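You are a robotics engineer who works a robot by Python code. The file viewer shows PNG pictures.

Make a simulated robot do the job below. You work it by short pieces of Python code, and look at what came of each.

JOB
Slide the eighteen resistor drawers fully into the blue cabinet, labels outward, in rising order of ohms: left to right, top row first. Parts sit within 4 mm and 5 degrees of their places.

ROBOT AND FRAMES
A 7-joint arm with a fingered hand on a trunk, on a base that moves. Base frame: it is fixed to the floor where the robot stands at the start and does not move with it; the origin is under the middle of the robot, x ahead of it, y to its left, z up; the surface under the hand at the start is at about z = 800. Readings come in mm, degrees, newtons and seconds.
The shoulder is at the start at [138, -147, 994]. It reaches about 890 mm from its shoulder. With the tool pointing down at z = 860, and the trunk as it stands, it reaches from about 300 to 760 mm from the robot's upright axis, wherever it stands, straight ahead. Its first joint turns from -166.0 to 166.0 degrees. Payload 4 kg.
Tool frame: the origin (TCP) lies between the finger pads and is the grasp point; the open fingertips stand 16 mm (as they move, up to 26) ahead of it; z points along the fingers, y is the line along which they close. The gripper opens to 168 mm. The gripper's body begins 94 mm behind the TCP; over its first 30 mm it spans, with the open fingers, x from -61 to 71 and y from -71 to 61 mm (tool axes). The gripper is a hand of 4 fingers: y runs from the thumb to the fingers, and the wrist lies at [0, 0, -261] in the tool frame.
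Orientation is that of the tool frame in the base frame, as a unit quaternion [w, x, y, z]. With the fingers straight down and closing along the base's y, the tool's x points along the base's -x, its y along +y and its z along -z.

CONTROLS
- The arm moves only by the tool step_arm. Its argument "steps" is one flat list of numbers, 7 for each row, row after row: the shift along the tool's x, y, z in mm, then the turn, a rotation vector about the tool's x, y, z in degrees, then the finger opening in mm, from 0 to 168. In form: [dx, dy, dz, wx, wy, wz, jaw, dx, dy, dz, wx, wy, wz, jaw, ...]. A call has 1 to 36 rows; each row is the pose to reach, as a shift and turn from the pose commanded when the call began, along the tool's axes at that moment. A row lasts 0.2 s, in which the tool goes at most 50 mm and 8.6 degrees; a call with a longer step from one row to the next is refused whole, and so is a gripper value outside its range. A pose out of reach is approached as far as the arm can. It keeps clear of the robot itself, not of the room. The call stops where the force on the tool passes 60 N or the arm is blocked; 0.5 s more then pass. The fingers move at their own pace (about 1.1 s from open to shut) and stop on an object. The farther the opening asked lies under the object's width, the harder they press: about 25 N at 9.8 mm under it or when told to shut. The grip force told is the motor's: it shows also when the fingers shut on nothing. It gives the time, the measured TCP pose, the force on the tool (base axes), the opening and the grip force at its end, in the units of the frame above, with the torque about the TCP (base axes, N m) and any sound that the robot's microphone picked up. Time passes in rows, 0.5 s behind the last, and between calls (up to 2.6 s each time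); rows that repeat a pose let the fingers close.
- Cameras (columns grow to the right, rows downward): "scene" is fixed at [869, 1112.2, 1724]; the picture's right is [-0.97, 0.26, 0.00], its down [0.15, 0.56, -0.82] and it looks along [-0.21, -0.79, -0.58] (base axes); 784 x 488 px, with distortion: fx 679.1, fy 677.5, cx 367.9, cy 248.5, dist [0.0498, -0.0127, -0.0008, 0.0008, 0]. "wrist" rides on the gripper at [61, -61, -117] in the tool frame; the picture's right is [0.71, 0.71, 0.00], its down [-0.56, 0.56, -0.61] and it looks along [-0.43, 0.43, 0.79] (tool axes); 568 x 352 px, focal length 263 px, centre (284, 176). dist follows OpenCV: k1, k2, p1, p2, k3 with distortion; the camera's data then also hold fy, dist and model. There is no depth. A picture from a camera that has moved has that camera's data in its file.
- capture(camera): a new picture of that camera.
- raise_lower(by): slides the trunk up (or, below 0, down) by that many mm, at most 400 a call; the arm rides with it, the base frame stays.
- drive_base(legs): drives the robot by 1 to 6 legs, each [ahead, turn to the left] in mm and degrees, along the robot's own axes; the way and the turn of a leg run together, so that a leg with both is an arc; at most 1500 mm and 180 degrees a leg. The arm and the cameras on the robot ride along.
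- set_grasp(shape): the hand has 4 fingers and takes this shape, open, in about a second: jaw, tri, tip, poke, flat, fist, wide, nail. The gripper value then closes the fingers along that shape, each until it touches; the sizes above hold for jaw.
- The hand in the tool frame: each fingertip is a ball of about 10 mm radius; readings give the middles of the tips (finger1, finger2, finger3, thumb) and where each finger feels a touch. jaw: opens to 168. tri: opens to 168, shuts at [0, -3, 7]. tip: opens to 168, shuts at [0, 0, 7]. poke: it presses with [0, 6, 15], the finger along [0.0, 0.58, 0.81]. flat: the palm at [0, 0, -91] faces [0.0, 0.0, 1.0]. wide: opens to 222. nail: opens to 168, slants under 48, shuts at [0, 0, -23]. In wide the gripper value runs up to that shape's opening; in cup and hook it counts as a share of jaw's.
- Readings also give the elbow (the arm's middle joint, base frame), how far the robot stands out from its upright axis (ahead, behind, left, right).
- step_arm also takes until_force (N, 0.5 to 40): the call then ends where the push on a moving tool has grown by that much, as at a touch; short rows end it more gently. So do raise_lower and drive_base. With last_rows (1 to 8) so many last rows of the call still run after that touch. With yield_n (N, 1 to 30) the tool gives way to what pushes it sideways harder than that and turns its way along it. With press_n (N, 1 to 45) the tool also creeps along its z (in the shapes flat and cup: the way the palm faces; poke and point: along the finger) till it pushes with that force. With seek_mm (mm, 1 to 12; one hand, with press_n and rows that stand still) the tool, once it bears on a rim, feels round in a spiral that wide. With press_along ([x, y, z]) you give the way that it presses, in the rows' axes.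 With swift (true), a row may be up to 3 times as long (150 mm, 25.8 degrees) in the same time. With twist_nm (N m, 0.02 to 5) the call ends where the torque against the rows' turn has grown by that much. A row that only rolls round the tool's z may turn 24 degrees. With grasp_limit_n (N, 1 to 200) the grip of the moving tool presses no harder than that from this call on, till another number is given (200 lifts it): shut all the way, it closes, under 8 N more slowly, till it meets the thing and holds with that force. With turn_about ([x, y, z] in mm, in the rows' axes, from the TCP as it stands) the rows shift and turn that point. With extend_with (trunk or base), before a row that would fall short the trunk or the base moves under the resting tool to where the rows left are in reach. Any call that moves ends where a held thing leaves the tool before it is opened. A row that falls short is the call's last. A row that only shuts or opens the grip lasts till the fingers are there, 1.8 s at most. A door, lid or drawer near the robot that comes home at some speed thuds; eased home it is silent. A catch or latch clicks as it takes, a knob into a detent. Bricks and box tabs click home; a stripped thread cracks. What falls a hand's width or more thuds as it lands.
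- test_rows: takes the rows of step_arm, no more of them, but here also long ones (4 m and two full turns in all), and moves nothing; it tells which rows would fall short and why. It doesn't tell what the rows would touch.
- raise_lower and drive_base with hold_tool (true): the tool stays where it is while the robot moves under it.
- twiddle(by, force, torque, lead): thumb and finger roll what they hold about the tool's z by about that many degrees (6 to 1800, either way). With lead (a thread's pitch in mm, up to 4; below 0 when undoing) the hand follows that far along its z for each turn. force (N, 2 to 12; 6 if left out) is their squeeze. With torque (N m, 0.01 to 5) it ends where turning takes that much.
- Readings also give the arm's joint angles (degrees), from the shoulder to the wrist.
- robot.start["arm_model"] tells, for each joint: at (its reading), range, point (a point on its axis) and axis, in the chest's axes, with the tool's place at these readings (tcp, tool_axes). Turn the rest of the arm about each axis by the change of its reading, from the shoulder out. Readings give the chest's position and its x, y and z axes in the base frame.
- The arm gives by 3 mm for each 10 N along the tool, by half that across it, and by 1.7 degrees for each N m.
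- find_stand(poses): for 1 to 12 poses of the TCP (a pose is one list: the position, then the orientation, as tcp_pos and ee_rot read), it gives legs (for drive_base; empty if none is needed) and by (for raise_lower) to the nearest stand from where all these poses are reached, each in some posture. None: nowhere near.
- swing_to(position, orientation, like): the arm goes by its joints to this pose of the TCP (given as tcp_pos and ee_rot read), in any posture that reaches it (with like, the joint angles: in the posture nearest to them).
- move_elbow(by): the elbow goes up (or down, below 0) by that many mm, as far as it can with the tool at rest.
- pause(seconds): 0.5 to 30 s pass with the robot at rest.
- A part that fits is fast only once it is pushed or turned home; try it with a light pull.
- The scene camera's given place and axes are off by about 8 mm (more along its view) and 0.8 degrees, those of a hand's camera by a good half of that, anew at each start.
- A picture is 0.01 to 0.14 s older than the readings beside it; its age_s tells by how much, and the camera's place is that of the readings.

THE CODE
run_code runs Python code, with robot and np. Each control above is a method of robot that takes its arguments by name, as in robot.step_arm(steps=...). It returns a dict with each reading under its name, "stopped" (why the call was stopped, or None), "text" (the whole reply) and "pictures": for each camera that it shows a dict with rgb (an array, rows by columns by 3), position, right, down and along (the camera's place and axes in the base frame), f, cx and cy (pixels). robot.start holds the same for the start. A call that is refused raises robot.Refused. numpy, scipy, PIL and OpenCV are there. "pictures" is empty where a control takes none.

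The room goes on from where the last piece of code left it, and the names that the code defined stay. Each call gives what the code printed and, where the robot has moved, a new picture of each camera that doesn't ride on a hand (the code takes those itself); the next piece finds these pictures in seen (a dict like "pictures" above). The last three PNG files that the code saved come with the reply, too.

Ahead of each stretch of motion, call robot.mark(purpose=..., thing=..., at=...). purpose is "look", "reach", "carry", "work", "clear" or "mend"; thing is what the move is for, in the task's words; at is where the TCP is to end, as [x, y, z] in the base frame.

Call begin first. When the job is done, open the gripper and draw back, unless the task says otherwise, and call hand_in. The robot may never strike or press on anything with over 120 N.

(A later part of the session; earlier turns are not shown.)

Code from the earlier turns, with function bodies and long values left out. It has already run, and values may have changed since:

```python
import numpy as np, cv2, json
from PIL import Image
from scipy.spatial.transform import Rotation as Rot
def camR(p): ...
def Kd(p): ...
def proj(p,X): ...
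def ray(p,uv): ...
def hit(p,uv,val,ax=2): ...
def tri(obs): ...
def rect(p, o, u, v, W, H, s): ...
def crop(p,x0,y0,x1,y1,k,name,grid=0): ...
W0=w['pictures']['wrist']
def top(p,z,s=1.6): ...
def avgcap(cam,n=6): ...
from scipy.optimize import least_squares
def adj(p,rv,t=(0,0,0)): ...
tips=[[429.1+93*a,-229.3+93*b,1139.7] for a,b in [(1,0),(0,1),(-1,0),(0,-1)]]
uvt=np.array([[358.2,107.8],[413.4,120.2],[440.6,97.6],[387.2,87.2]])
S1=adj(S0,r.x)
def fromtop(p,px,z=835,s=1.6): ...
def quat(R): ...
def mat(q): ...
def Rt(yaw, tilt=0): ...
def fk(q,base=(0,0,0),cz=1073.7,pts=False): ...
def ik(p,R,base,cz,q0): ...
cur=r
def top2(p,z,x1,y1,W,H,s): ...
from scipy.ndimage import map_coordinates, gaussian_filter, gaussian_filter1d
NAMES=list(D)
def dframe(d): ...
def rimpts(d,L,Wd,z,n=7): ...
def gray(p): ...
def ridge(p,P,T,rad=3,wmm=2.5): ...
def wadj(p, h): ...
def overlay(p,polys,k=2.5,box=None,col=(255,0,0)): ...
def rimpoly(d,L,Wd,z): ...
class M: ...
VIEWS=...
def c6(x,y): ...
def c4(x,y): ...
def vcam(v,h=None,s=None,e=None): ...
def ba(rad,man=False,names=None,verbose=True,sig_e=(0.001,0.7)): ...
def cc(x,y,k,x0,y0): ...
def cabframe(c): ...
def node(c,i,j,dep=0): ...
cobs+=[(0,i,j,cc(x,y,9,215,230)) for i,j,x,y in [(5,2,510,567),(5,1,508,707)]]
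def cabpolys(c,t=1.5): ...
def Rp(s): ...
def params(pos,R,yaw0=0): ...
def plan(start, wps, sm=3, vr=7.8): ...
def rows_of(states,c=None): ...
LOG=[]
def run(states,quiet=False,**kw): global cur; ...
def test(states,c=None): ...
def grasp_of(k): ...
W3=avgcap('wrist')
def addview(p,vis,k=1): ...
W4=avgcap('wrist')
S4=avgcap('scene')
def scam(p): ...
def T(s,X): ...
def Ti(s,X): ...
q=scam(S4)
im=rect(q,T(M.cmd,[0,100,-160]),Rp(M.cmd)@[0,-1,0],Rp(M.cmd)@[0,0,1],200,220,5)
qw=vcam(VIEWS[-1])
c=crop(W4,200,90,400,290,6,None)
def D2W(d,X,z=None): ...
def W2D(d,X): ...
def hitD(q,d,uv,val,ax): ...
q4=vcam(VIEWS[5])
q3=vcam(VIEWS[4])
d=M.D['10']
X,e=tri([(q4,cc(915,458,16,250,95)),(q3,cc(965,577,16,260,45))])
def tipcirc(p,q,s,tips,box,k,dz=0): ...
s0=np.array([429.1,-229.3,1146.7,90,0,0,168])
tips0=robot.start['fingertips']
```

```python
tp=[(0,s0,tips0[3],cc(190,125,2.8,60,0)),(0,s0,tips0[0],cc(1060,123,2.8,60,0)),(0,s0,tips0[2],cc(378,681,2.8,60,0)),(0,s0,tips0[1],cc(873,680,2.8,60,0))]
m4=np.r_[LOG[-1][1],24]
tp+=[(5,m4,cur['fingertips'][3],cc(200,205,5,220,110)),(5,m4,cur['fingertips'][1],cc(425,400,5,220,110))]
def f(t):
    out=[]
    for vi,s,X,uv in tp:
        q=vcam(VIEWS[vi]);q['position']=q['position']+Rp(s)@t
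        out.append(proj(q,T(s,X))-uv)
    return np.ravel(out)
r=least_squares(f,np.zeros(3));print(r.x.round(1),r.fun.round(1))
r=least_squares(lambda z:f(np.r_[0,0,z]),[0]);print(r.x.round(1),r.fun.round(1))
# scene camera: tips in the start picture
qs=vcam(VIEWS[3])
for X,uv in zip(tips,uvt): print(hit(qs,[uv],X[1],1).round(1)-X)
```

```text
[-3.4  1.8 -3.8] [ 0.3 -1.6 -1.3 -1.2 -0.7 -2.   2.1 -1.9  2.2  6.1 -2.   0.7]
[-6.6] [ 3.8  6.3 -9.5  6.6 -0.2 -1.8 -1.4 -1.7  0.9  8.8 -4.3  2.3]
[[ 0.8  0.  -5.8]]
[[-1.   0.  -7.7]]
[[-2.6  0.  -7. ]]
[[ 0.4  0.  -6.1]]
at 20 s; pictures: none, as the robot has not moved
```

```python
import inspect
TIPOBS=[(vi,T(s,X),uv,2.5) for vi,s,X,uv in tp]+[(3,np.array(X),uv,0.8) for X,uv in zip(tips,uvt)]
def ba(rad,verbose=True,sig_e=(0.001,0.7)):
    obs=[]
    for vi,v in enumerate(VIEWS):
        q=vcam(v);ob=[]
        for k in v['vis']:
            P,Tg=rimpts(M.D[k],*M.dim)
            for i,uv,n in ridge(q,P,Tg,rad*v.get('k',1)): ob.append((NAMES.index(k),i,*uv,*n))
        obs.append(np.array(ob).reshape(-1,6))
    nv=len(VIEWS)
    x0=np.r_[M.h,M.s,M.dim,np.concatenate([M.D[k] for k in NAMES]),np.concatenate([v['e'] for v in VIEWS])]
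    def f(x,split=False):
        Ds=x[15:69].reshape(18,3);E=x[69:].reshape(nv,6)
        PP=np.array([rimpts(d,*x[12:15])[0] for d in Ds]);res=[];Q=[]
        for v,ob,e in zip(VIEWS,obs,E):
            q=vcam(v,x[:6],x[6:12],e);Q.append(q)
            r=((proj(q,PP[ob[:,0].astype(int),ob[:,1].astype(int)])-ob[:,2:4])*ob[:,4:6]).sum(1)/.3 if len(ob) else np.zeros(0)
            res.append(np.sign(r)*np.sqrt(np.log1p(r*r/2)*2)*.5)
        if split: return res
        return np.r_[np.concatenate(res),np.ravel([(proj(Q[vi],X)-uv)/sg for vi,X,uv,sg in TIPOBS]),x[:3]/.008,x[3:6]/5,x[6:9]/.012,x[9:12]/9,(E[:,:3]/sig_e[0]).ravel(),(E[:,3:]/sig_e[1]).ravel(),(x[15:69]-x0[15:69])*.01]
    r=least_squares(f,x0,x_scale='jac',max_nfev=15);x=r.x
    M.h,M.s,M.dim=x[:6],x[6:12],x[12:15]
    for i,k in enumerate(NAMES): M.D[k]=x[15+3*i:18+3*i]
    for i,v in enumerate(VIEWS): v['e']=x[69+6*i:75+6*i]
    if verbose:
        sd=np.sqrt(np.diag(np.linalg.inv(r.jac.T@r.jac)))
        print('h',np.degrees(M.h[:3]).round(2),M.h[3:].round(1),'sd',sd[3:6].round(1),'s',np.degrees(M.s[:3]).round(2),M.s[3:].round(1),'dim',M.dim.round(1),sd[12:15].round(1),[(len(a),round(float(np.median(np.abs(a)))*.6,2)) for a in f(x,True)])
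ba(2);ba(1.5)
for v in VIEWS: print(np.degrees(v['e'][:3]).round(2),v['e'][3:].round(1))
r=least_squares(lambda c:np.ravel([proj(vcam(VIEWS[v]),node(c,i,j))-uv for v,i,j,uv in cobs]),M.c);M.c=r.x;print(M.c.round(2))
print(Ti(m4,vcam(VIEWS[5])['position']))
DONE=[]
def ballclear(X,others,rad=11):
    # distance of a ball's surface from the rims of the other drawers and from the mat
    best=X[2]-rad-(M.dim[2]-32)
    for k in others:
        a=W2D(M.D[k],X);dx=abs(a[0]-42.3)-40.85;dy=abs(a[1])-23.5
        dd=np.hypot(max(dx,0),max(dy,0)) if max(dx,dy)>0 else -max(dx,dy)
        best=min(best,np.hypot(max(dd-1.5,0),max(a[2],0))-rad)
    return best
SPL=np.array([[122.5,0,-12.3],[-122.5,0,-12.3]])
def gpose(k,depth=5.5,lat=0,roll=0):
    d=M.D[k];s=np.r_[0,0,0,d[2],0,roll,24.];s[:3]=D2W(d,[1.5,lat,-depth])-Rp(s)@[0,0,3];return s
def gclear(k,s,others): return [ballclear(X,others) for X in T(s,SPL)]
for n,k in enumerate(NAMES):
    oth=NAMES[n+1:]
    best=max([(min(min(gclear(k,gpose(k,7,lat,ro),oth)),3)-.12*abs(lat)-.3*abs(ro),lat,ro) for lat in range(-5,6) for ro in np.arange(-3,3.1,.5)])
    print(k,np.round(gclear(k,gpose(k,7),oth),1),best[1:],np.round(gclear(k,gpose(k,7,*best[1:]),oth),1),gpose(k,7).round(1))
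```

```text
h [-0.31 -0.29 -0.19] [-0.5 -2.7 -7.5] sd [0.6 0.6 0.7] s [ 0.51  0.5  -0.36] [ 11.  -13.4  -2. ] dim [ 81.4  46.9 840.5] [0.2 0.1 0.8] [(368, 0.09), (372, 0.09), (78, 0.09), (384, 0.09), (164, 0.13), (63, 0.09)]
h [-0.3  -0.29 -0.19] [-0.4 -2.7 -7.5] sd [0.6 0.6 0.7] s [ 0.51  0.51 -0.36] [ 11.  -13.4  -2.1] dim [ 81.4  46.9 840.6] [0.2 0.1 0.8] [(368, 0.09), (370, 0.09), (79, 0.1), (383, 0.1), (162, 0.12), (63, 0.09)]
[ 0.   -0.01  0.  ] [-0.2  0.6  1.5]
[ 0.04 -0.02  0.  ] [-0.1  0.1 -0.4]
[-0.06  0.02 -0.02] [-0.  -0.8 -0.9]
[ 0. -0.  0.] [-0.  0. -0.]
[0.   0.03 0.01] [-0.2 -0.3 -0.1]
[ 0.01 -0.02  0.01] [ 0.5  0.4 -0.2]
[841.49 244.57 958.38  -3.08  55.1   37.91]
[  67.56805132  -67.01552913 -120.60599327]
10 [-1.6 -2.7] (-5, np.float64(-0.5)) [ 0.7 -0.2] [478.8  50.8 836.6  -8.1   0.    0.   24. ]
22 [-1.7 24.6] (0, np.float64(2.5)) [ 3.3 23.4] [588.9 166.6 836.6   2.5   0.    0.   24. ]
47 [29.3  8.8] (0, np.float64(0.0)) [29.3  8.8] [648.8 346.2 836.6  -8.    0.    0.   24. ]
100 [21.3  4.3] (0, np.float64(0.0)) [21.3  4.3] [494.5 278.9 836.6  -5.9   0.    0.   24. ]
220 [29.3 29.3] (0, np.float64(0.0)) [29.3 29.3] [467.6 155.  836.6  -1.    0.    0.   24. ]
470 [28.5 11.9] (0, np.float64(0.0)) [28.5 11.9] [ 467.9 -103.2  836.6   -6.1    0.     0.    24. ]
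1k [26.6 29.3] (0, np.float64(0.0)) [26.6 29.3] [ 667.4 -258.9  836.6   40.9    0.     0.    24. ]
2k2 [-2.4 11.7] (0, np.float64(2.5)) [ 2.9 10.8] [ 520.3 -189.6  836.6  -48.8    0.     0.    24. ]
4k7 [-1.7 29.3] (0, np.float64(2.5)) [ 3.3 23.9] [ 616.1 -117.4  836.6   -1.     0.     0.    24. ]
10k [29.3 17.7] (0, np.float64(0.0)) [29.3 17.7] [742.5 -65.6 836.6 -96.6   0.    0.   24. ]
22k [29.3 29.3] (0, np.float64(0.0)) [29.3 29.3] [764.2 331.5 836.6 -91.4   0.    0.   24. ]
47k [29.3 -2.2] (0, np.float64(-2.5)) [23.9  2.9] [ 7.057e+02 -5.000e-01  8.366e+02  1.791e+02  0.000e+00  0.000e+00
  2.400e+01]
100k [29.3 29.3] (0, np.float64(0.0)) [29.3 29.3] [ 461.9 -169.   836.6  -96.3    0.     0.    24. ]
220k [29.3 29.3] (0, np.float64(0.0)) [29.3 29.3] [5.028e+02 3.445e+02 8.366e+02 8.000e-01 0.000e+00 0.000e+00 2.400e+01]
470k [ 0.4 29.3] (0, np.float64(1.5)) [ 3.  26.1] [727.7 119.  836.6 103.    0.    0.   24. ]
1M [29.3 29.3] (0, np.float64(0.0)) [29.3 29.3] [581.1 106.2 836.6  -0.9   0.    0.   24. ]
2M2 [29.3 29.3] (0, np.float64(0.0)) [29.3 29.3] [538.  -45.4 836.6 179.6   0.    0.   24. ]
4M7 [29.3 29.3] (0, np.float64(0.0)) [29.3 29.3] [ 6.430e+02  2.646e+02  8.366e+02 -8.000e-01  0.000e+00  0.000e+00
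  2.400e+01]
at 20 s; pictures: none, as the robot has not moved
```

```python
G=gpose('10',6,-3,-0.5);print(G.round(1),gclear('10',G,NAMES[1:]))
run(plan(M.cmd,[(G,14)]));print(cur['fingertips'])
G2=G.copy();G2[6]=0
run([G2]);print(cur['text'])
W5=avgcap('wrist',3);addv=dict(p=W5,w=1,e=np.zeros(6))
def wcam(p): return vcam(dict(p=p,w=1,e=np.zeros(6)))
Image.fromarray(overlay(wcam(W5),[rimpoly(d,*M.dim) for d in M.D.values()],2.5)).save('a.png')
```

```text
[ 4.784e+02  4.790e+01  8.376e+02 -8.100e+00  0.000e+00 -5.000e-01
  2.400e+01] [np.float64(-0.07361095122816153), np.float64(-0.089782741411911)]
t 21.1 n 5 cmd [ 4.784e+02  4.790e+01  8.376e+02 -8.100e+00  0.000e+00 -5.000e-01
  2.400e+01] err [ 1.4  1.9  0.7  0.2 -0.1  0.2] F [0.0, 0.2, 0.7] gap 24.4 0.1 q [75, -85, 17, 137, 0, 26, 15] ["joints allow a turn about the tool's z of: [150.0, -180.0]"]
[[124.1, 0.1, -13.1], [0.3, 21.6, 7.3], [-124.4, -0.2, -12.7], [-0.4, -21.6, 7.0]]
t 22.8 n 1 cmd [ 4.784e+02  4.790e+01  8.376e+02 -8.100e+00  0.000e+00 -5.000e-01
  0.000e+00] err [ 1.5 -0.3  0.7  0.  -0.1 -0.3] F [-1.3, -2.0, 2.6] gap 0.7 24.8 q [75, -85, 17, 137, 1, 26, 16] ['mean force: [-0.06, -0.39, 0.56]', 'touch: [-, [-0.7, 1.1, 6.2], [-118.8, -0.7, -0.8], [0.8, -1.8, 4.9]]', "joints allow a turn about the tool's z of: [150.0, -180.0]"]
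t: 22.8
tcp_pos: [479.9, 47.6, 838.3]
ee_rot: [0.004, 0.755, 0.656, -0.006]
ft_force: [-1.3, -2.0, 2.6]
mean force: [-0.06, -0.39, 0.56]
wrist_torque: [-0.36, 0.02, -0.03]
finger_gap: 0.7
finger_force: 24.8
shape: tip
fingertips: [[114.2, -0.4, -3.3], [0.1, 7.6, 6.0], [-119.8, 0.4, -9.2], [-0.3, -7.9, 5.4]]
touch: [-, [-0.7, 1.1, 6.2], [-118.8, -0.7, -0.8], [0.8, -1.8, 4.9]]
joint angles: [74.6, -85.1, 16.9, 137.2, 0.9, 26.2, 15.6]
elbow: [325.4, 30.2, 1339.2]
joints allow a turn about the tool's z of: [150.0, -180.0]
trunk travel left (down, up): [-586.0, 4.0]
robot x, y, heading: [114.6, 178.0, -2.3]
stands out: [428.0, 261.0, 267.0, 267.0]
chest position: [118.6, 179.5, 1099.2]
chest axes: [[0.9991, -0.0427, 0.0002], [0.0427, 0.9991, 0.0002], [-0.0002, -0.0002, 1.0]]
stops so far: 1
at 23 s; pictures: scene, a.png
```

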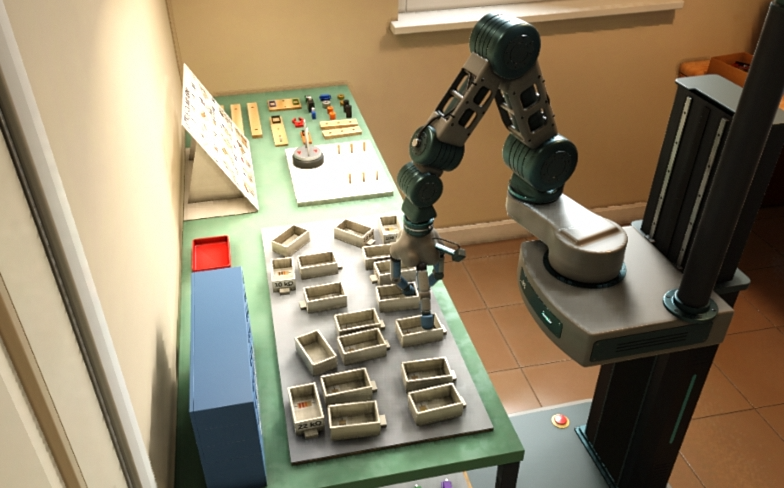

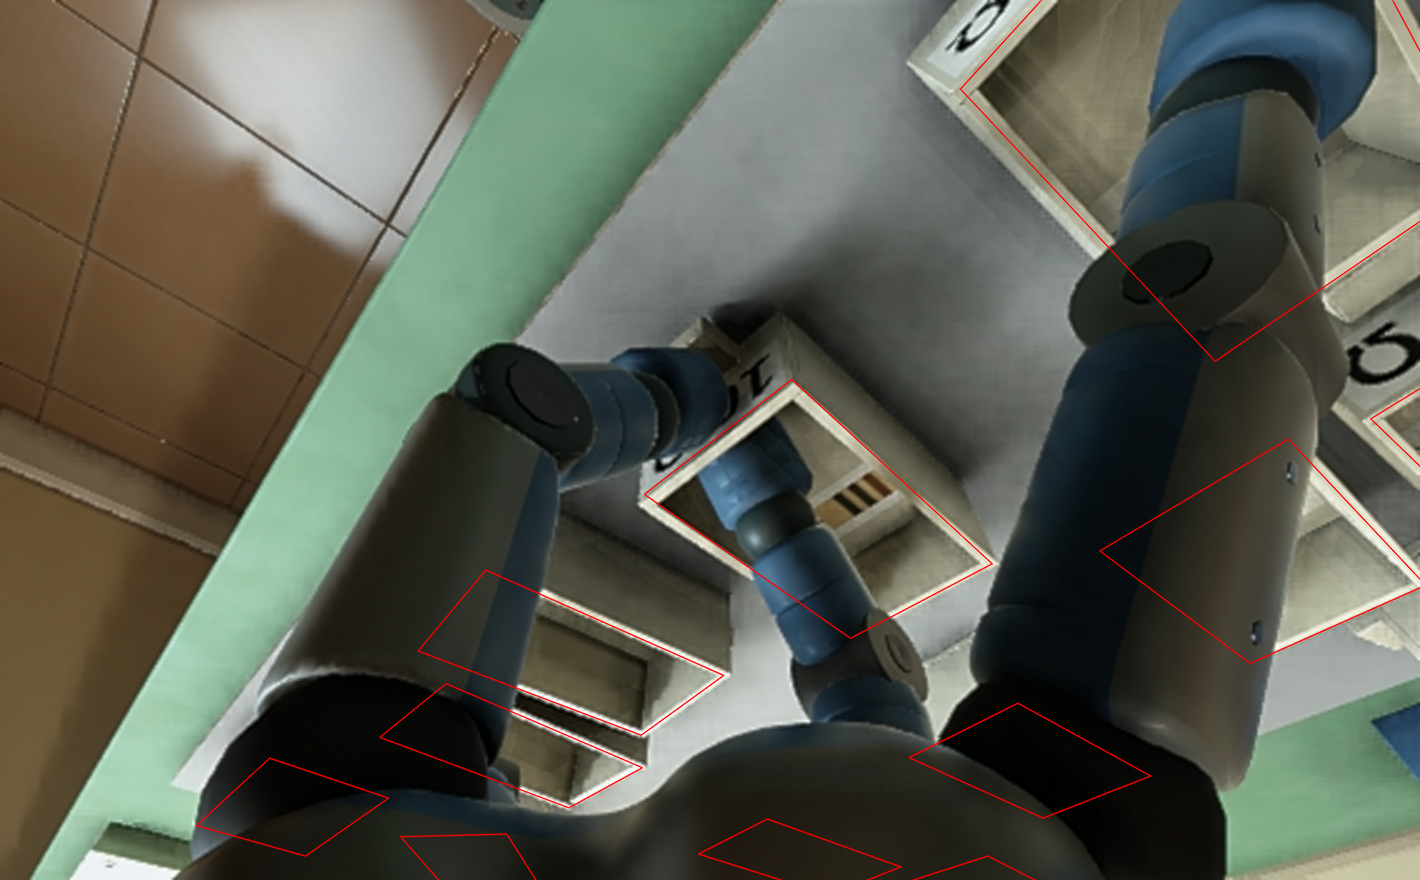

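```python
np.set_printoptions(suppress=True,linewidth=170)
print('rim by touch',T(np.r_[LOG[-1][1],0],[-118.8,-0.7,-0.8]).round(1))
def slot(n):
    r,c=divmod(n,6);return node(M.c,c+.5,r+.5)
U,V=cabframe(M.c)
S=slot(0);print(S.round(1))
pre=np.r_[S-U*(83+14)+V*(-3)+[0,0,16-3],M.c[3],0,-.5,0]
end=pre.copy();end[:3]+=U*50
up=M.cmd.copy();up[2]+=55
mid=pre.copy();mid[:3]-=U*25
P=plan(M.cmd,[(up,22),(mid,42),(pre,14)])
print(len(P),test(np.vstack([P,end])))
robot.mark(purpose='carry',thing='10 ohm drawer',at=end[:3].round().tolist())
run(P);print(cur['fingertips'])
W6=avgcap('wrist',4)
Image.fromarray(overlay(wcam(W6),cabpolys(M.c),2.5)).save('a.png')
crop(W6,240,115,440,300,7,'b.png',10);
```

```text
rim by touch [462.6 -69.9 840.8]
[848.9 382.1 977.3]
17 every row is in reach
fingertips at the last pose, as now bent (base frame): [[809.0, 496.0, 993.0], [811.0, 382.0, 984.0], [796.0, 263.0, 1000.0], [795.0, 383.0, 985.0]]
t 26.7 n 17 cmd [751.9 384.3 990.3  -3.1   0.   -0.5   0. ] err [-0.2  0.3 -0.8 -0.2  0.  -0.1] F [-0.5, -0.4, -0.9] gap 0.8 25.5 q [15, -51, 42, 59, 3, 79, 33] ['touch: [-, [1.2, 2.3, 4.5], -, [0.9, -0.9, 5.0]]', "joints allow a turn about the tool's z of: [140.0, -200.0]"]
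[[97.8, 0.7, 5.4], [0.1, 7.6, 6.0], [-108.9, 0.0, -0.7], [-0.8, -7.2, 4.8]]
at 27 s; pictures: scene, a.png, b.png
```

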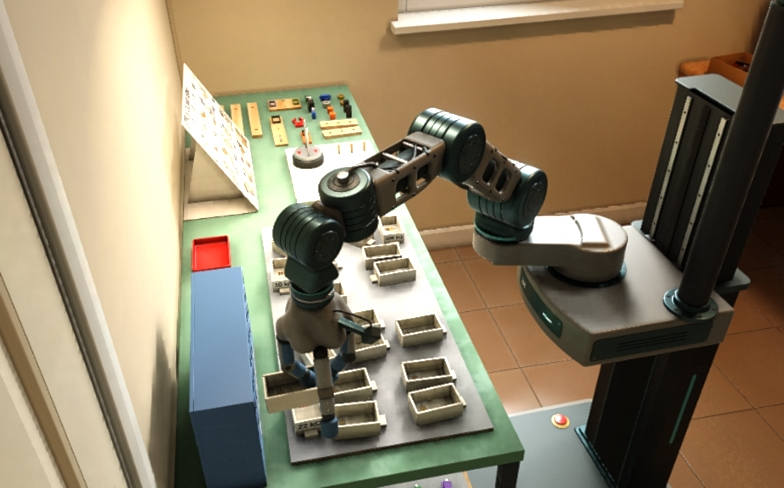

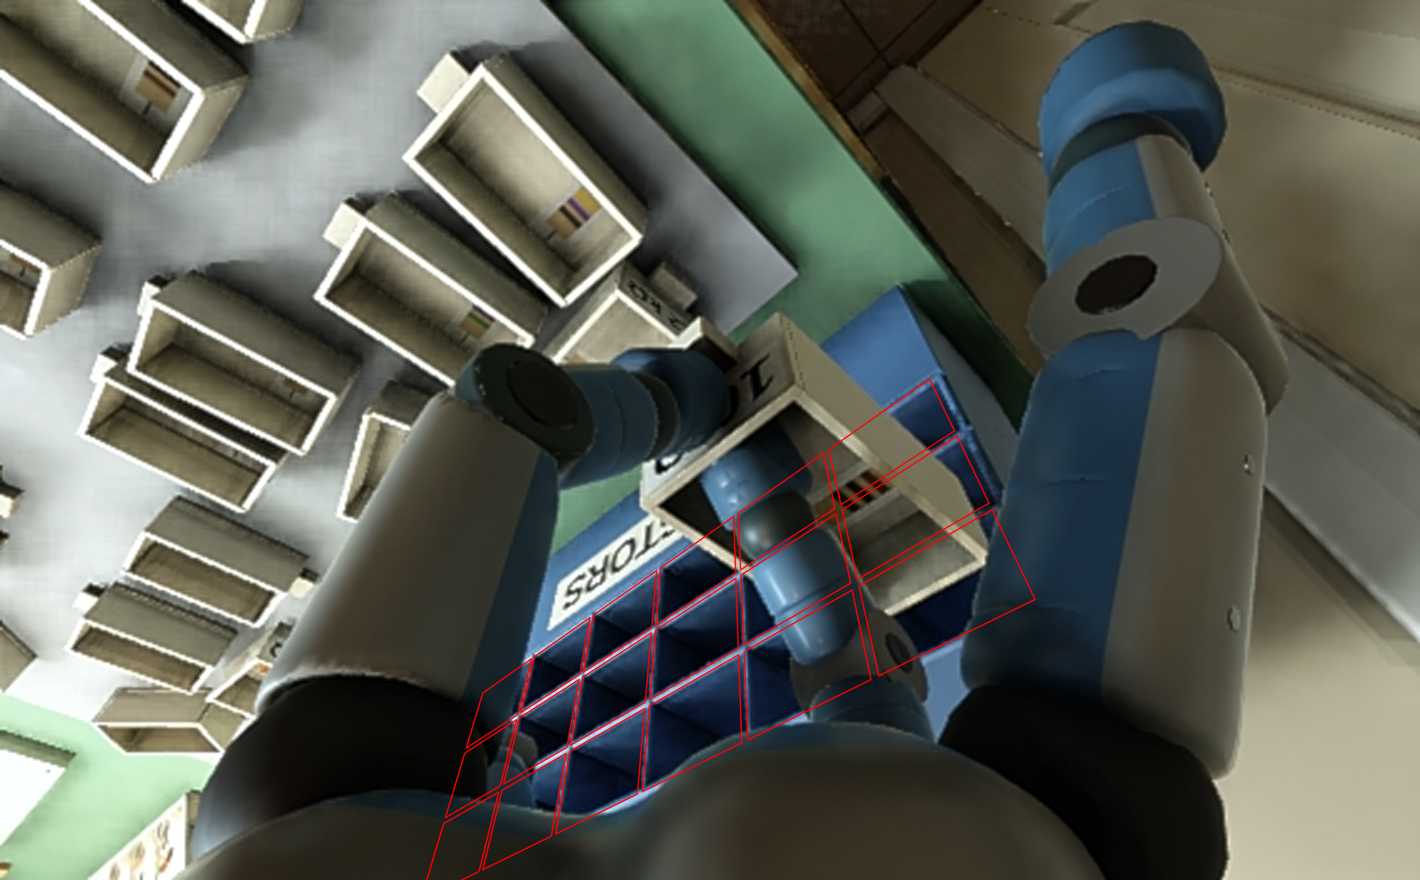

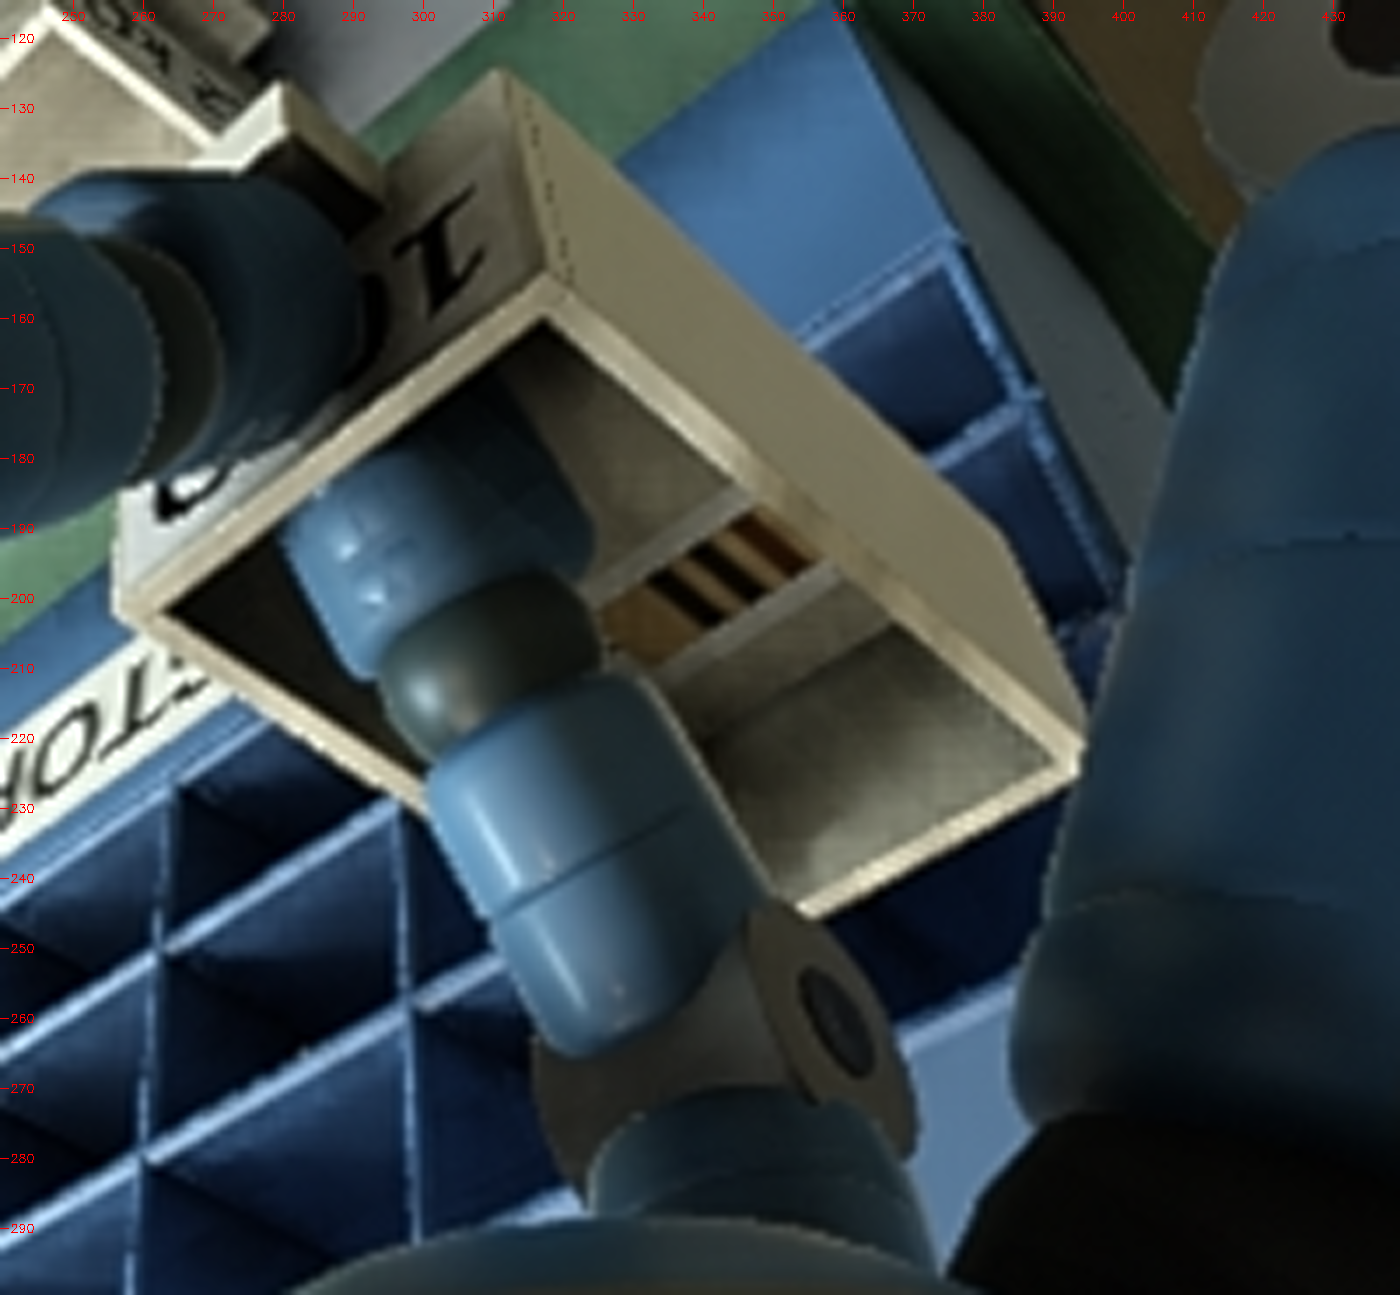

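```python
def lum(p):
    if 'l' not in p: p['l']=gaussian_filter(p['rgb'].astype(float)[...,:2].mean(2),.5)
    return p['l']
def blu(p):
    if 'b' not in p: p['b']=gaussian_filter(p['rgb'].astype(float)[...,1:].mean(2),.5)
    return p['b']
def profiles(g,uv,t,s):
    n=np.c_[-t[:,1],t[:,0]]
    pr=0
    for k in(-1.5,-.5,.5,1.5):
        X=uv[:,None,:]+s[None,:,None]*n[:,None,:]+k*t[:,None,:]
        pr=pr+map_coordinates(g,[X[...,1],X[...,0]],order=1,mode='nearest')/4
    return pr,n
M.dd=np.array([84.,49.6,2.7,32.])
def dedges(dd):
    L,Wd,t,H=dd;h=Wd/2;E=[]
    def seg(a,b,w,n):
        for f in np.linspace(.08,.92,n): E.append(np.r_[np.array(a)*(1-f)+np.array(b)*f,np.subtract(b,a)/np.linalg.norm(np.subtract(b,a)),w])
    # w: direction toward the bright side
    seg([t,-h+t,0],[t,h-t,0],[-1,0,0],16);seg([t,h-t,0],[L-t,h-t,0],[0,1,0],22)
    seg([L-t,-h+t,0],[L-t,h-t,0],[1,0,0],18);seg([t,-h+t,0],[L-t,-h+t,0],[0,-1,0],28)
    seg([0,-h,0],[0,h,0],[1,0,0],16);seg([0,h,0],[L,h,0],[0,-1,0],22)
    seg([L,-h,0],[L,h,0],[-1,0,0],18);seg([0,-h,0],[L,-h,0],[0,1,0],28)
    seg([0,h,-H],[L,h,-H],[0,0,1],20);seg([L,h,-H],[L,h,0],[-1,0,0],8)
    return np.array(E)
def Rx(x): return Rot.from_euler('ZYX',x[3:6],degrees=True).as_matrix()
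def Xd(x,P): return np.asarray(P,float)@Rx(x).T+x[:3]
FM=np.zeros((352,568),np.uint8)
cv2.fillPoly(FM,[np.array([(277,189),(287,179),(300,168),(312,166),(328,188),(329,208),(335,212),(353,242),(370,262),(380,310),(310,310),(312,262),(297,228),(287,212)]),np.array([(240,135),(280,135),(295,155),(292,170),(275,182),(240,192)])],1)
def fitdrawer(p,q,x0,free_dims=False,rads=(4,2.5,1.5),mask=FM,prior=None):
    x=np.r_[x0,M.dd];g=lum(p);rb=gaussian_filter(p['rgb'][...,0].astype(float)-p['rgb'][...,2],.6)
    for rad in rads:
        E=dedges(x[6:]);P=Xd(x,E[:,:3]);uv=proj(q,P);t=proj(q,Xd(x,E[:,:3]+E[:,3:6]))-uv;t/=np.linalg.norm(t,axis=1,keepdims=True)
        s=np.arange(-rad-1,rad+1.01,.1);pr,n=profiles(g,uv,t,s);pr2,_=profiles(rb,uv,t,s)
        pr[-28:]=pr2[-28:]
        sg=np.sign(((proj(q,Xd(x,E[:,:3]+E[:,6:9]))-uv)*n).sum(1))
        gr=gaussian_filter1d(pr,4,axis=1,order=1,mode='nearest')*10*sg[:,None];gr[:,np.abs(s)>rad]=-99
        j=gr.argmax(1);mx=gr.max(1);z=uv+s[j][:,None]*n
        zi=np.clip(np.round(z).astype(int),0,[567,351])
        ok=(mx>7)&(np.abs(s[j])<rad-.15)&(mask[zi[:,1],zi[:,0]]==0)
        w=np.ones(len(E));w[-28:]=.5
        def f(y):
            xx=np.r_[y,x[6:]] if not free_dims else y
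            r=((proj(q,Xd(xx,dedges(xx[6:])[:,:3]))-z)*n).sum(1)[ok]/.25*w[ok]
            r=np.sign(r)*np.sqrt(np.log1p(r*r/2)*2)*.5
            if prior is not None: r=np.r_[r,prior(xx)]
            return r
        r=least_squares(f,x if free_dims else x[:6]);x=r.x if free_dims else np.r_[r.x,x[6:]]
    sd=np.sqrt(np.diag(np.linalg.pinv(r.jac.T@r.jac)))
    return x,dict(n=int(ok.sum()),med=float(np.median(np.abs(r.fun)))*.5,sd=sd,z=z[ok])
def dpolys(x,dd=None):
    L,Wd,t,H=M.dd if dd is None else dd;h=Wd/2
    return [Xd(x,P) for P in ([[0,-h,0],[L,-h,0],[L,h,0],[0,h,0]],[[t,-h+t,0],[L-t,-h+t,0],[L-t,h-t,0],[t,h-t,0]],[[0,h,0],[L,h,0],[L,h,-H],[0,h,-H]])]
q5=wcam(W5);d=M.D['10']
x0=np.r_[D2W(d,[0,0,0]),d[2],0,0]
x5,i5=fitdrawer(W5,q5,x0,rads=(5,3,2,1.5));print(x0.round(1),x5.round(2),i5['n'],i5['med'],i5['sd'].round(2))
x5f,i5=fitdrawer(W5,q5,x5[:6],True,rads=(2,1.5),prior=lambda x:[(x[2]-840.7)/.3]);print(x5f.round(2),i5['n'],i5['med'],i5['sd'].round(2))
xx,ii=fitdrawer(W4,vcam(VIEWS[5]),x0,True,rads=(2,1.5),mask=FM*0,prior=lambda x:[(x[2]-840.7)/.3]);print('W4',xx.round(2),ii['n'],ii['med'],ii['sd'].round(2))
q6=wcam(W6)
x0=np.r_[M.cmd[:3]+[-1,3,3],M.c[3],0,0]
x6,i6=fitdrawer(W6,q6,x0,rads=(5,3,2,1.5));print(x0.round(1),x6.round(2),i6['n'],i6['med'],i6['sd'].round(2))
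x6f,i6=fitdrawer(W6,q6,x6[:6],True,rads=(2,1.5),prior=lambda x:[(x[6]-84)/.05]);print(x6f.round(2),i6['n'],i6['med'],i6['sd'].round(2))
c=overlay(q6,dpolys(x6f,x6f[6:]),7,(240,115,440,300))
for z in i6['z']: cv2.circle(c,tuple(((z-[240,115]+.5)*7).astype(int).tolist()),2,(0,255,0),-1)
Image.fromarray(c).save('a.png')
```

```text
[477.3  51.  840.6  -8.1   0.    0. ] [478.72  49.85 842.5   -8.15   2.28  -0.92  84.    49.6    2.7   32.  ] 107 0.2104045123009011 [0.32 0.34 0.61 0.19 0.26 0.44]
[ 479.54   48.77  840.7    -7.65    1.12   -0.1    83.27   50.71    3.17 -749.66] 107 0.0851076181359032 [    0.16     0.23     0.3      0.47     1.17     0.73     2.23     0.28     0.09 38446.54]
W4 [477.56  51.1  840.7   -7.89  -0.65  -0.02  82.57  49.84   3.14 -25.51] 122 0.10174625891936193 [0.16 0.19 0.3  0.44 1.39 0.77 1.87 0.27 0.09 0.  ]
[750.9 387.3 993.3  -3.1   0.    0. ] [749.44 388.05 994.96  -3.32   3.54   0.15  84.    49.6    2.7   32.  ] 125 0.18821073256507062 [0.3  0.26 0.52 0.18 0.22 0.23]
[753.61 383.82 987.2   -2.47   0.72   0.61  84.    52.91   3.29  32.  ] 122 0.10015424269959244 [1.58 1.67 2.9  0.38 1.07 0.48 0.05 1.21 0.09 0.96]
at 27 s; pictures: a.png
```

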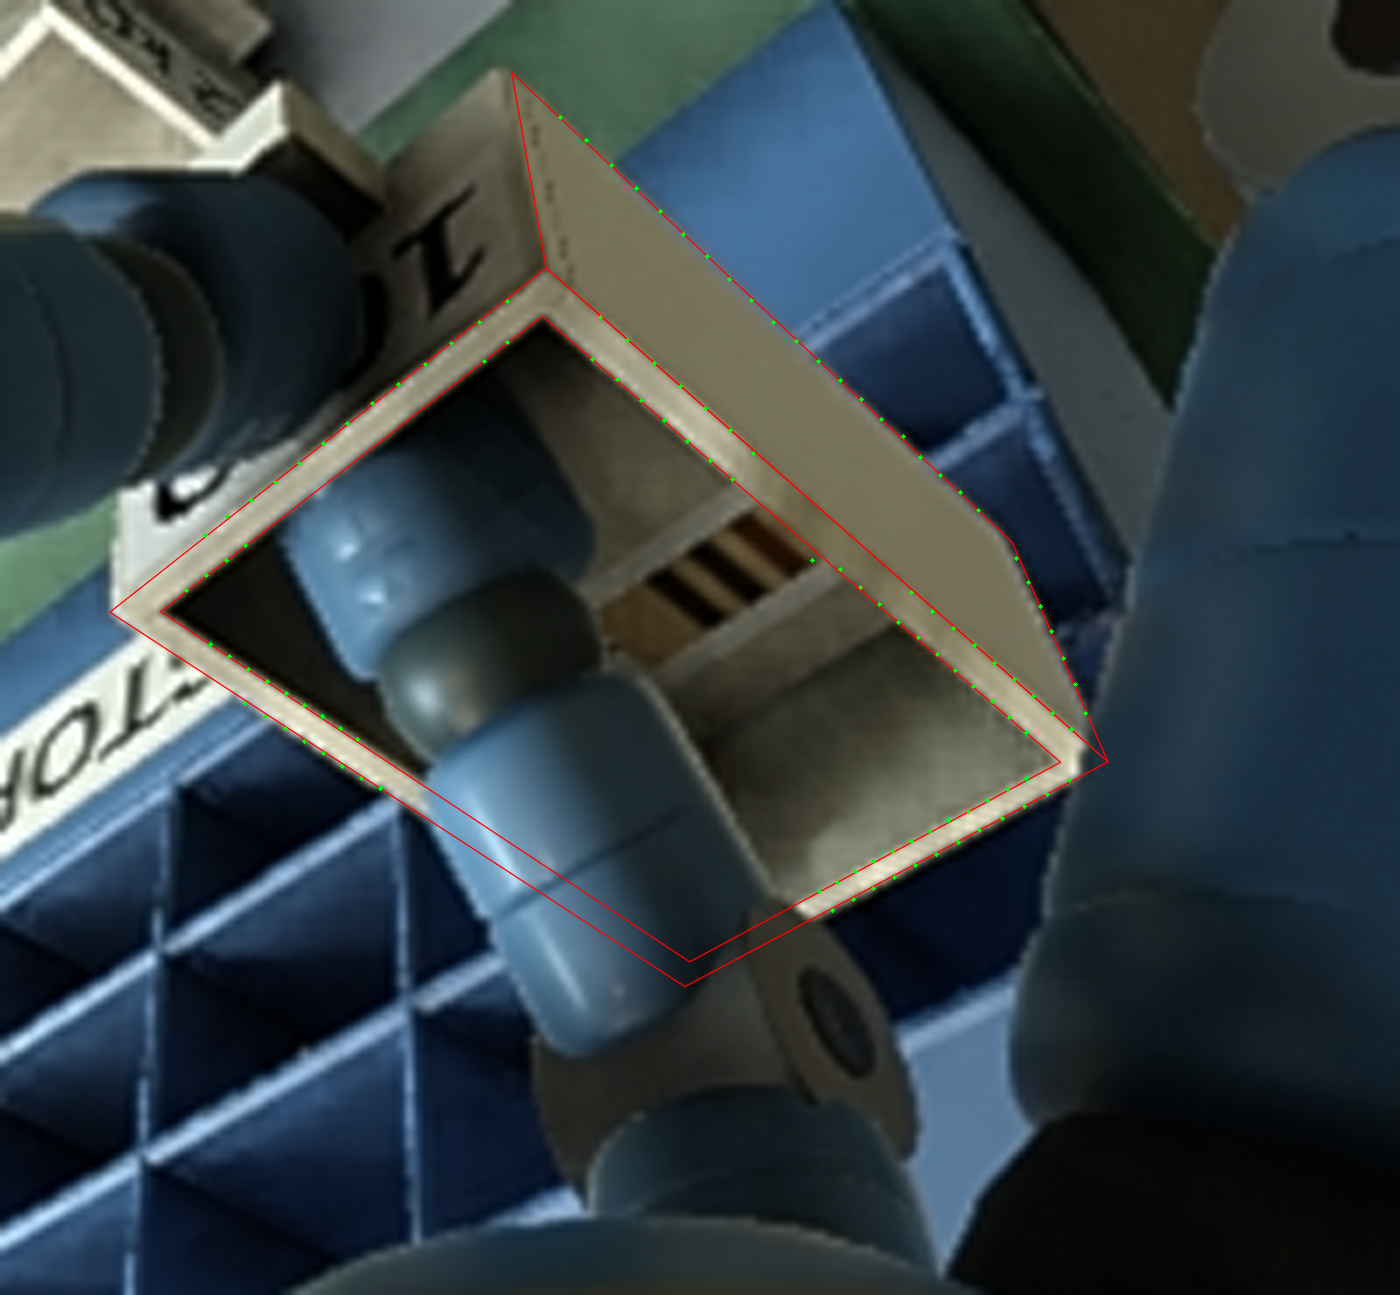

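```python
def band(g,q,P,Tg,N,rad,wmm=3.,thr=5,minv=0):
    # centre of a bright band of width wmm (across N) as the middle of its two edges
    uv=proj(q,P);t=proj(q,P+Tg)-uv;t/=np.linalg.norm(t,axis=1,keepdims=True)+1e-9
    s=np.arange(-rad-7,rad+7.01,.1);pr,n=profiles(g,uv,t,s)
    w=np.abs(((proj(q,P+N)-uv)*n).sum(1))*wmm
    gr=gaussian_filter1d(pr,3.5,axis=1,order=1,mode='nearest')*10
    H,Wi=g.shape;out=[]
    for i in range(len(P)):
        if not(5<uv[i,0]<Wi-5 and 5<uv[i,1]<H-5): continue
        k=int(min(max(w[i]/2,1.0),5)*10)
        sc=np.sqrt(np.maximum(np.roll(gr[i],k),0)*np.maximum(-np.roll(gr[i],-k),0));sc[np.abs(s)>rad]=0
        j=sc.argmax()
        if sc[j]<thr or abs(s[j])>rad-.15 or pr[i,j]<minv: continue
        a=j-k-7+gr[i,j-k-7:j-k+8].argmax();b=j+k-7+gr[i,j+k-7:j+k+8].argmin()
        out.append((i,uv[i]+(s[a]+s[b])/2*n[i],n[i],(s[b]-s[a])/max(w[i],1e-3)*wmm))
    return out
def ridge(p,P,Tg,rad=3): 
    return [o[:3] for o in band(p['g'],p,P,Tg,np.cross(Tg,[0,0,1.]),rad,thr=7,minv=110)]
def cabpts(c):
    u,v=cabframe(c);z=np.array([0,0,1.]);P=[];Tg=[];N=[];I=[]
    for i in range(1,6):
        for j in range(3):
            for f in(.25,.42,.58,.75): P.append(node(c,i,j+f));Tg.append(z);N.append(v);I.append((i,j+f))
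    for j in(1,2):
        for i in range(6):
            for f in(.2,.35,.5,.65,.8): P.append(node(c,i+f,j));Tg.append(v);N.append(z);I.append((i+f,j))
    return np.array(P),np.array(Tg),np.array(N),np.array(I)
def cabobs(p,q,c,rad):
    P,Tg,N,I=cabpts(c);rgb=p['rgb'].astype(int);out=[]
    for i,uv,n,w in band(blu(p),q,P,Tg,N,rad,thr=6):
        ok=True
        for sg in(-1,1):
            a=np.clip(np.round(uv+sg*n*(4 if np.linalg.norm(P[i]-q['position'])>260 else 6)).astype(int),0,[567,351]);px=rgb[a[1],a[0]]
            if not(px[2]>1.5*px[0] and px[0]<60): ok=False
        if ok: out.append((i,*uv,*n,w))
    return np.array(out).reshape(-1,6)
TIPOBS[4]=(5,T(m4,[0,-21.6,7]),TIPOBS[4][2],2.5);TIPOBS[5]=(5,T(m4,[0,21.6,7]),TIPOBS[5][2],2.5)
addview(W6,['47','4M7','22','1M','100','47k'])
for i in (0,1,2,6): VIEWS[i]['cab']=True
def ba(rad,verbose=True,sig_e=(0.001,0.7)):
    obs=[];cob=[]
    for vi,v in enumerate(VIEWS):
        q=vcam(v);ob=[]
        for k in v['vis']:
            P,Tg=rimpts(M.D[k],*M.dim)
            for i,uv,n in ridge(q,P,Tg,rad*v.get('k',1)): ob.append((NAMES.index(k),i,*uv,*n))
        obs.append(np.array(ob).reshape(-1,6))
        cob.append(cabobs(v['p'],q,M.c,rad) if v.get('cab') else np.zeros((0,6)))
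    nv=len(VIEWS)
    x0=np.r_[M.h,M.s,M.dim,np.concatenate([M.D[k] for k in NAMES]),M.c,np.concatenate([v['e'] for v in VIEWS])]
    rob=lambda r:np.sign(r)*np.sqrt(np.log1p(r*r/2)*2)*.5
    def f(x,split=False):
        Ds=x[15:69].reshape(18,3);E=x[75:].reshape(nv,6);CP=cabpts(x[69:75])[0]
        PP=np.array([rimpts(d,*x[12:15])[0] for d in Ds]);res=[];Q=[]
        for v,ob,co,e in zip(VIEWS,obs,cob,E):
            q=vcam(v,x[:6],x[6:12],e);Q.append(q)
            if len(ob): res.append(rob(((proj(q,PP[ob[:,0].astype(int),ob[:,1].astype(int)])-ob[:,2:4])*ob[:,4:6]).sum(1)/.3))
            if len(co): res.append(rob(((proj(q,CP[co[:,0].astype(int)])-co[:,1:3])*co[:,3:5]).sum(1)/.3))
        if split: return res
        return np.r_[np.concatenate(res),(x[14]-840.8)/.4,np.ravel([(proj(Q[vi],X)-uv)/sg for vi,X,uv,sg in TIPOBS]),x[:3]/.008,x[3:6]/5,x[6:9]/.012,x[9:12]/9,(E[:,:3]/sig_e[0]).ravel(),(E[:,3:]/sig_e[1]).ravel(),(x[15:69]-x0[15:69])*.01]
    r=least_squares(f,x0,x_scale='jac',max_nfev=12);x=r.x
    M.h,M.s,M.dim,M.c=x[:6],x[6:12],x[12:15],x[69:75];M.cob=cob
    for i,k in enumerate(NAMES): M.D[k]=x[15+3*i:18+3*i]
    for i,v in enumerate(VIEWS): v['e']=x[75+6*i:81+6*i]
    if verbose:
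        sd=np.sqrt(np.diag(np.linalg.inv(r.jac.T@r.jac)))
        print('h',np.degrees(M.h[:3]).round(2),M.h[3:].round(1),'dim',M.dim.round(2),sd[12:15].round(2),'cab',M.c.round(2),sd[69:75].round(2),[(len(a),round(float(np.median(np.abs(a)))*.6,2)) for a in f(x,True)])
ba(3);ba(2);ba(1.5)
for v in VIEWS: print(np.degrees(v['e'][:3]).round(2),v['e'][3:].round(1))
print('band widths',[np.round(np.median(c[:,5]),2) for c in M.cob if len(c)])
q6=vcam(VIEWS[6]);c=overlay(q6,cabpolys(M.c),5.5,(180,115,430,340))
for z in M.cob[6][:,1:3]: cv2.circle(c,tuple(((z-[180,115]+.5)*5.5).astype(int).tolist()),2,(0,255,0),-1)
Image.fromarray(c).save('a.png')
S6=avgcap('scene',6);qs=scam(S6)
M.dd=np.array([M.dim[0]+3,M.dim[1]+3,3.,32.])
x6,i6=fitdrawer(W6,q6,x6[:6],rads=(3,2,1.5));print(x6.round(2),i6['n'],i6['med'])
x5,i5=fitdrawer(W5,wcam(W5),x5[:6],rads=(3,2,1.5));print(x5.round(2),i5['n'],i5['med'])
Image.fromarray(overlay(qs,dpolys(x6)+cabpolys(M.c)[:1],12,(235,355,335,435))).save('b.png')
```

```text
h [-0.33 -0.24 -0.21] [-0.4 -2.1 -8.2] dim [ 81.61  46.97 840.53] [0.13 0.08 0.36] cab [841.96 243.77 958.57  -3.65  55.45  37.46] [0.57 0.6  0.45 0.11 0.13 0.25] [(392, 0.1), (22, 0.07), (404, 0.08), (91, 0.07), (87, 0.1), (45, 0.09), (453, 0.12), (203, 0.13), (70, 0.07), (143, 0.07), (59, 0.06)]
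h [-0.33 -0.24 -0.21] [-0.4 -2.1 -8.3] dim [ 81.64  46.97 840.53] [0.13 0.08 0.36] cab [842.01 243.7  958.55  -3.68  55.47  37.48] [0.57 0.6  0.45 0.11 0.13 0.25] [(392, 0.1), (23, 0.08), (404, 0.09), (93, 0.06), (87, 0.11), (46, 0.1), (453, 0.11), (201, 0.14), (69, 0.06), (148, 0.07), (61, 0.07)]
h [-0.33 -0.24 -0.21] [-0.4 -2.1 -8.3] dim [ 81.64  46.97 840.53] [0.13 0.08 0.36] cab [842.02 243.71 958.54  -3.68  55.47  37.48] [0.57 0.6  0.45 0.11 0.13 0.25] [(392, 0.1), (23, 0.09), (404, 0.1), (93, 0.05), (87, 0.1), (46, 0.1), (453, 0.1), (201, 0.14), (69, 0.06), (148, 0.08), (61, 0.06)]
[-0.   -0.02 -0.01] [-0.1  0.4  1.5]
[ 0.04 -0.03  0.02] [ 0.1  0.1 -0.1]
[-0.03  0.05 -0.02] [-0.2 -0.3 -1.2]
[ 0. -0.  0.] [-0.  0. -0.]
[-0.    0.02 -0.  ] [ 0.2 -0.3  0.4]
[ 0.   -0.03  0.01] [ 0.7 -0.3 -0.1]
[-0.02  0.01  0.01] [-0.8  0.4 -0.6]
band widths [np.float64(5.55), np.float64(5.86), np.float64(4.03), np.float64(3.94)]
[749.36 387.08 995.26  -3.42   3.48   0.05  84.64  49.97   3.    32.  ] 122 0.12785544506406887
[478.86  49.47 842.85  -8.15   2.4   -0.74  84.64  49.97   3.    32.  ] 108 0.10561435328543009
at 27 s; pictures: a.png, b.png
```

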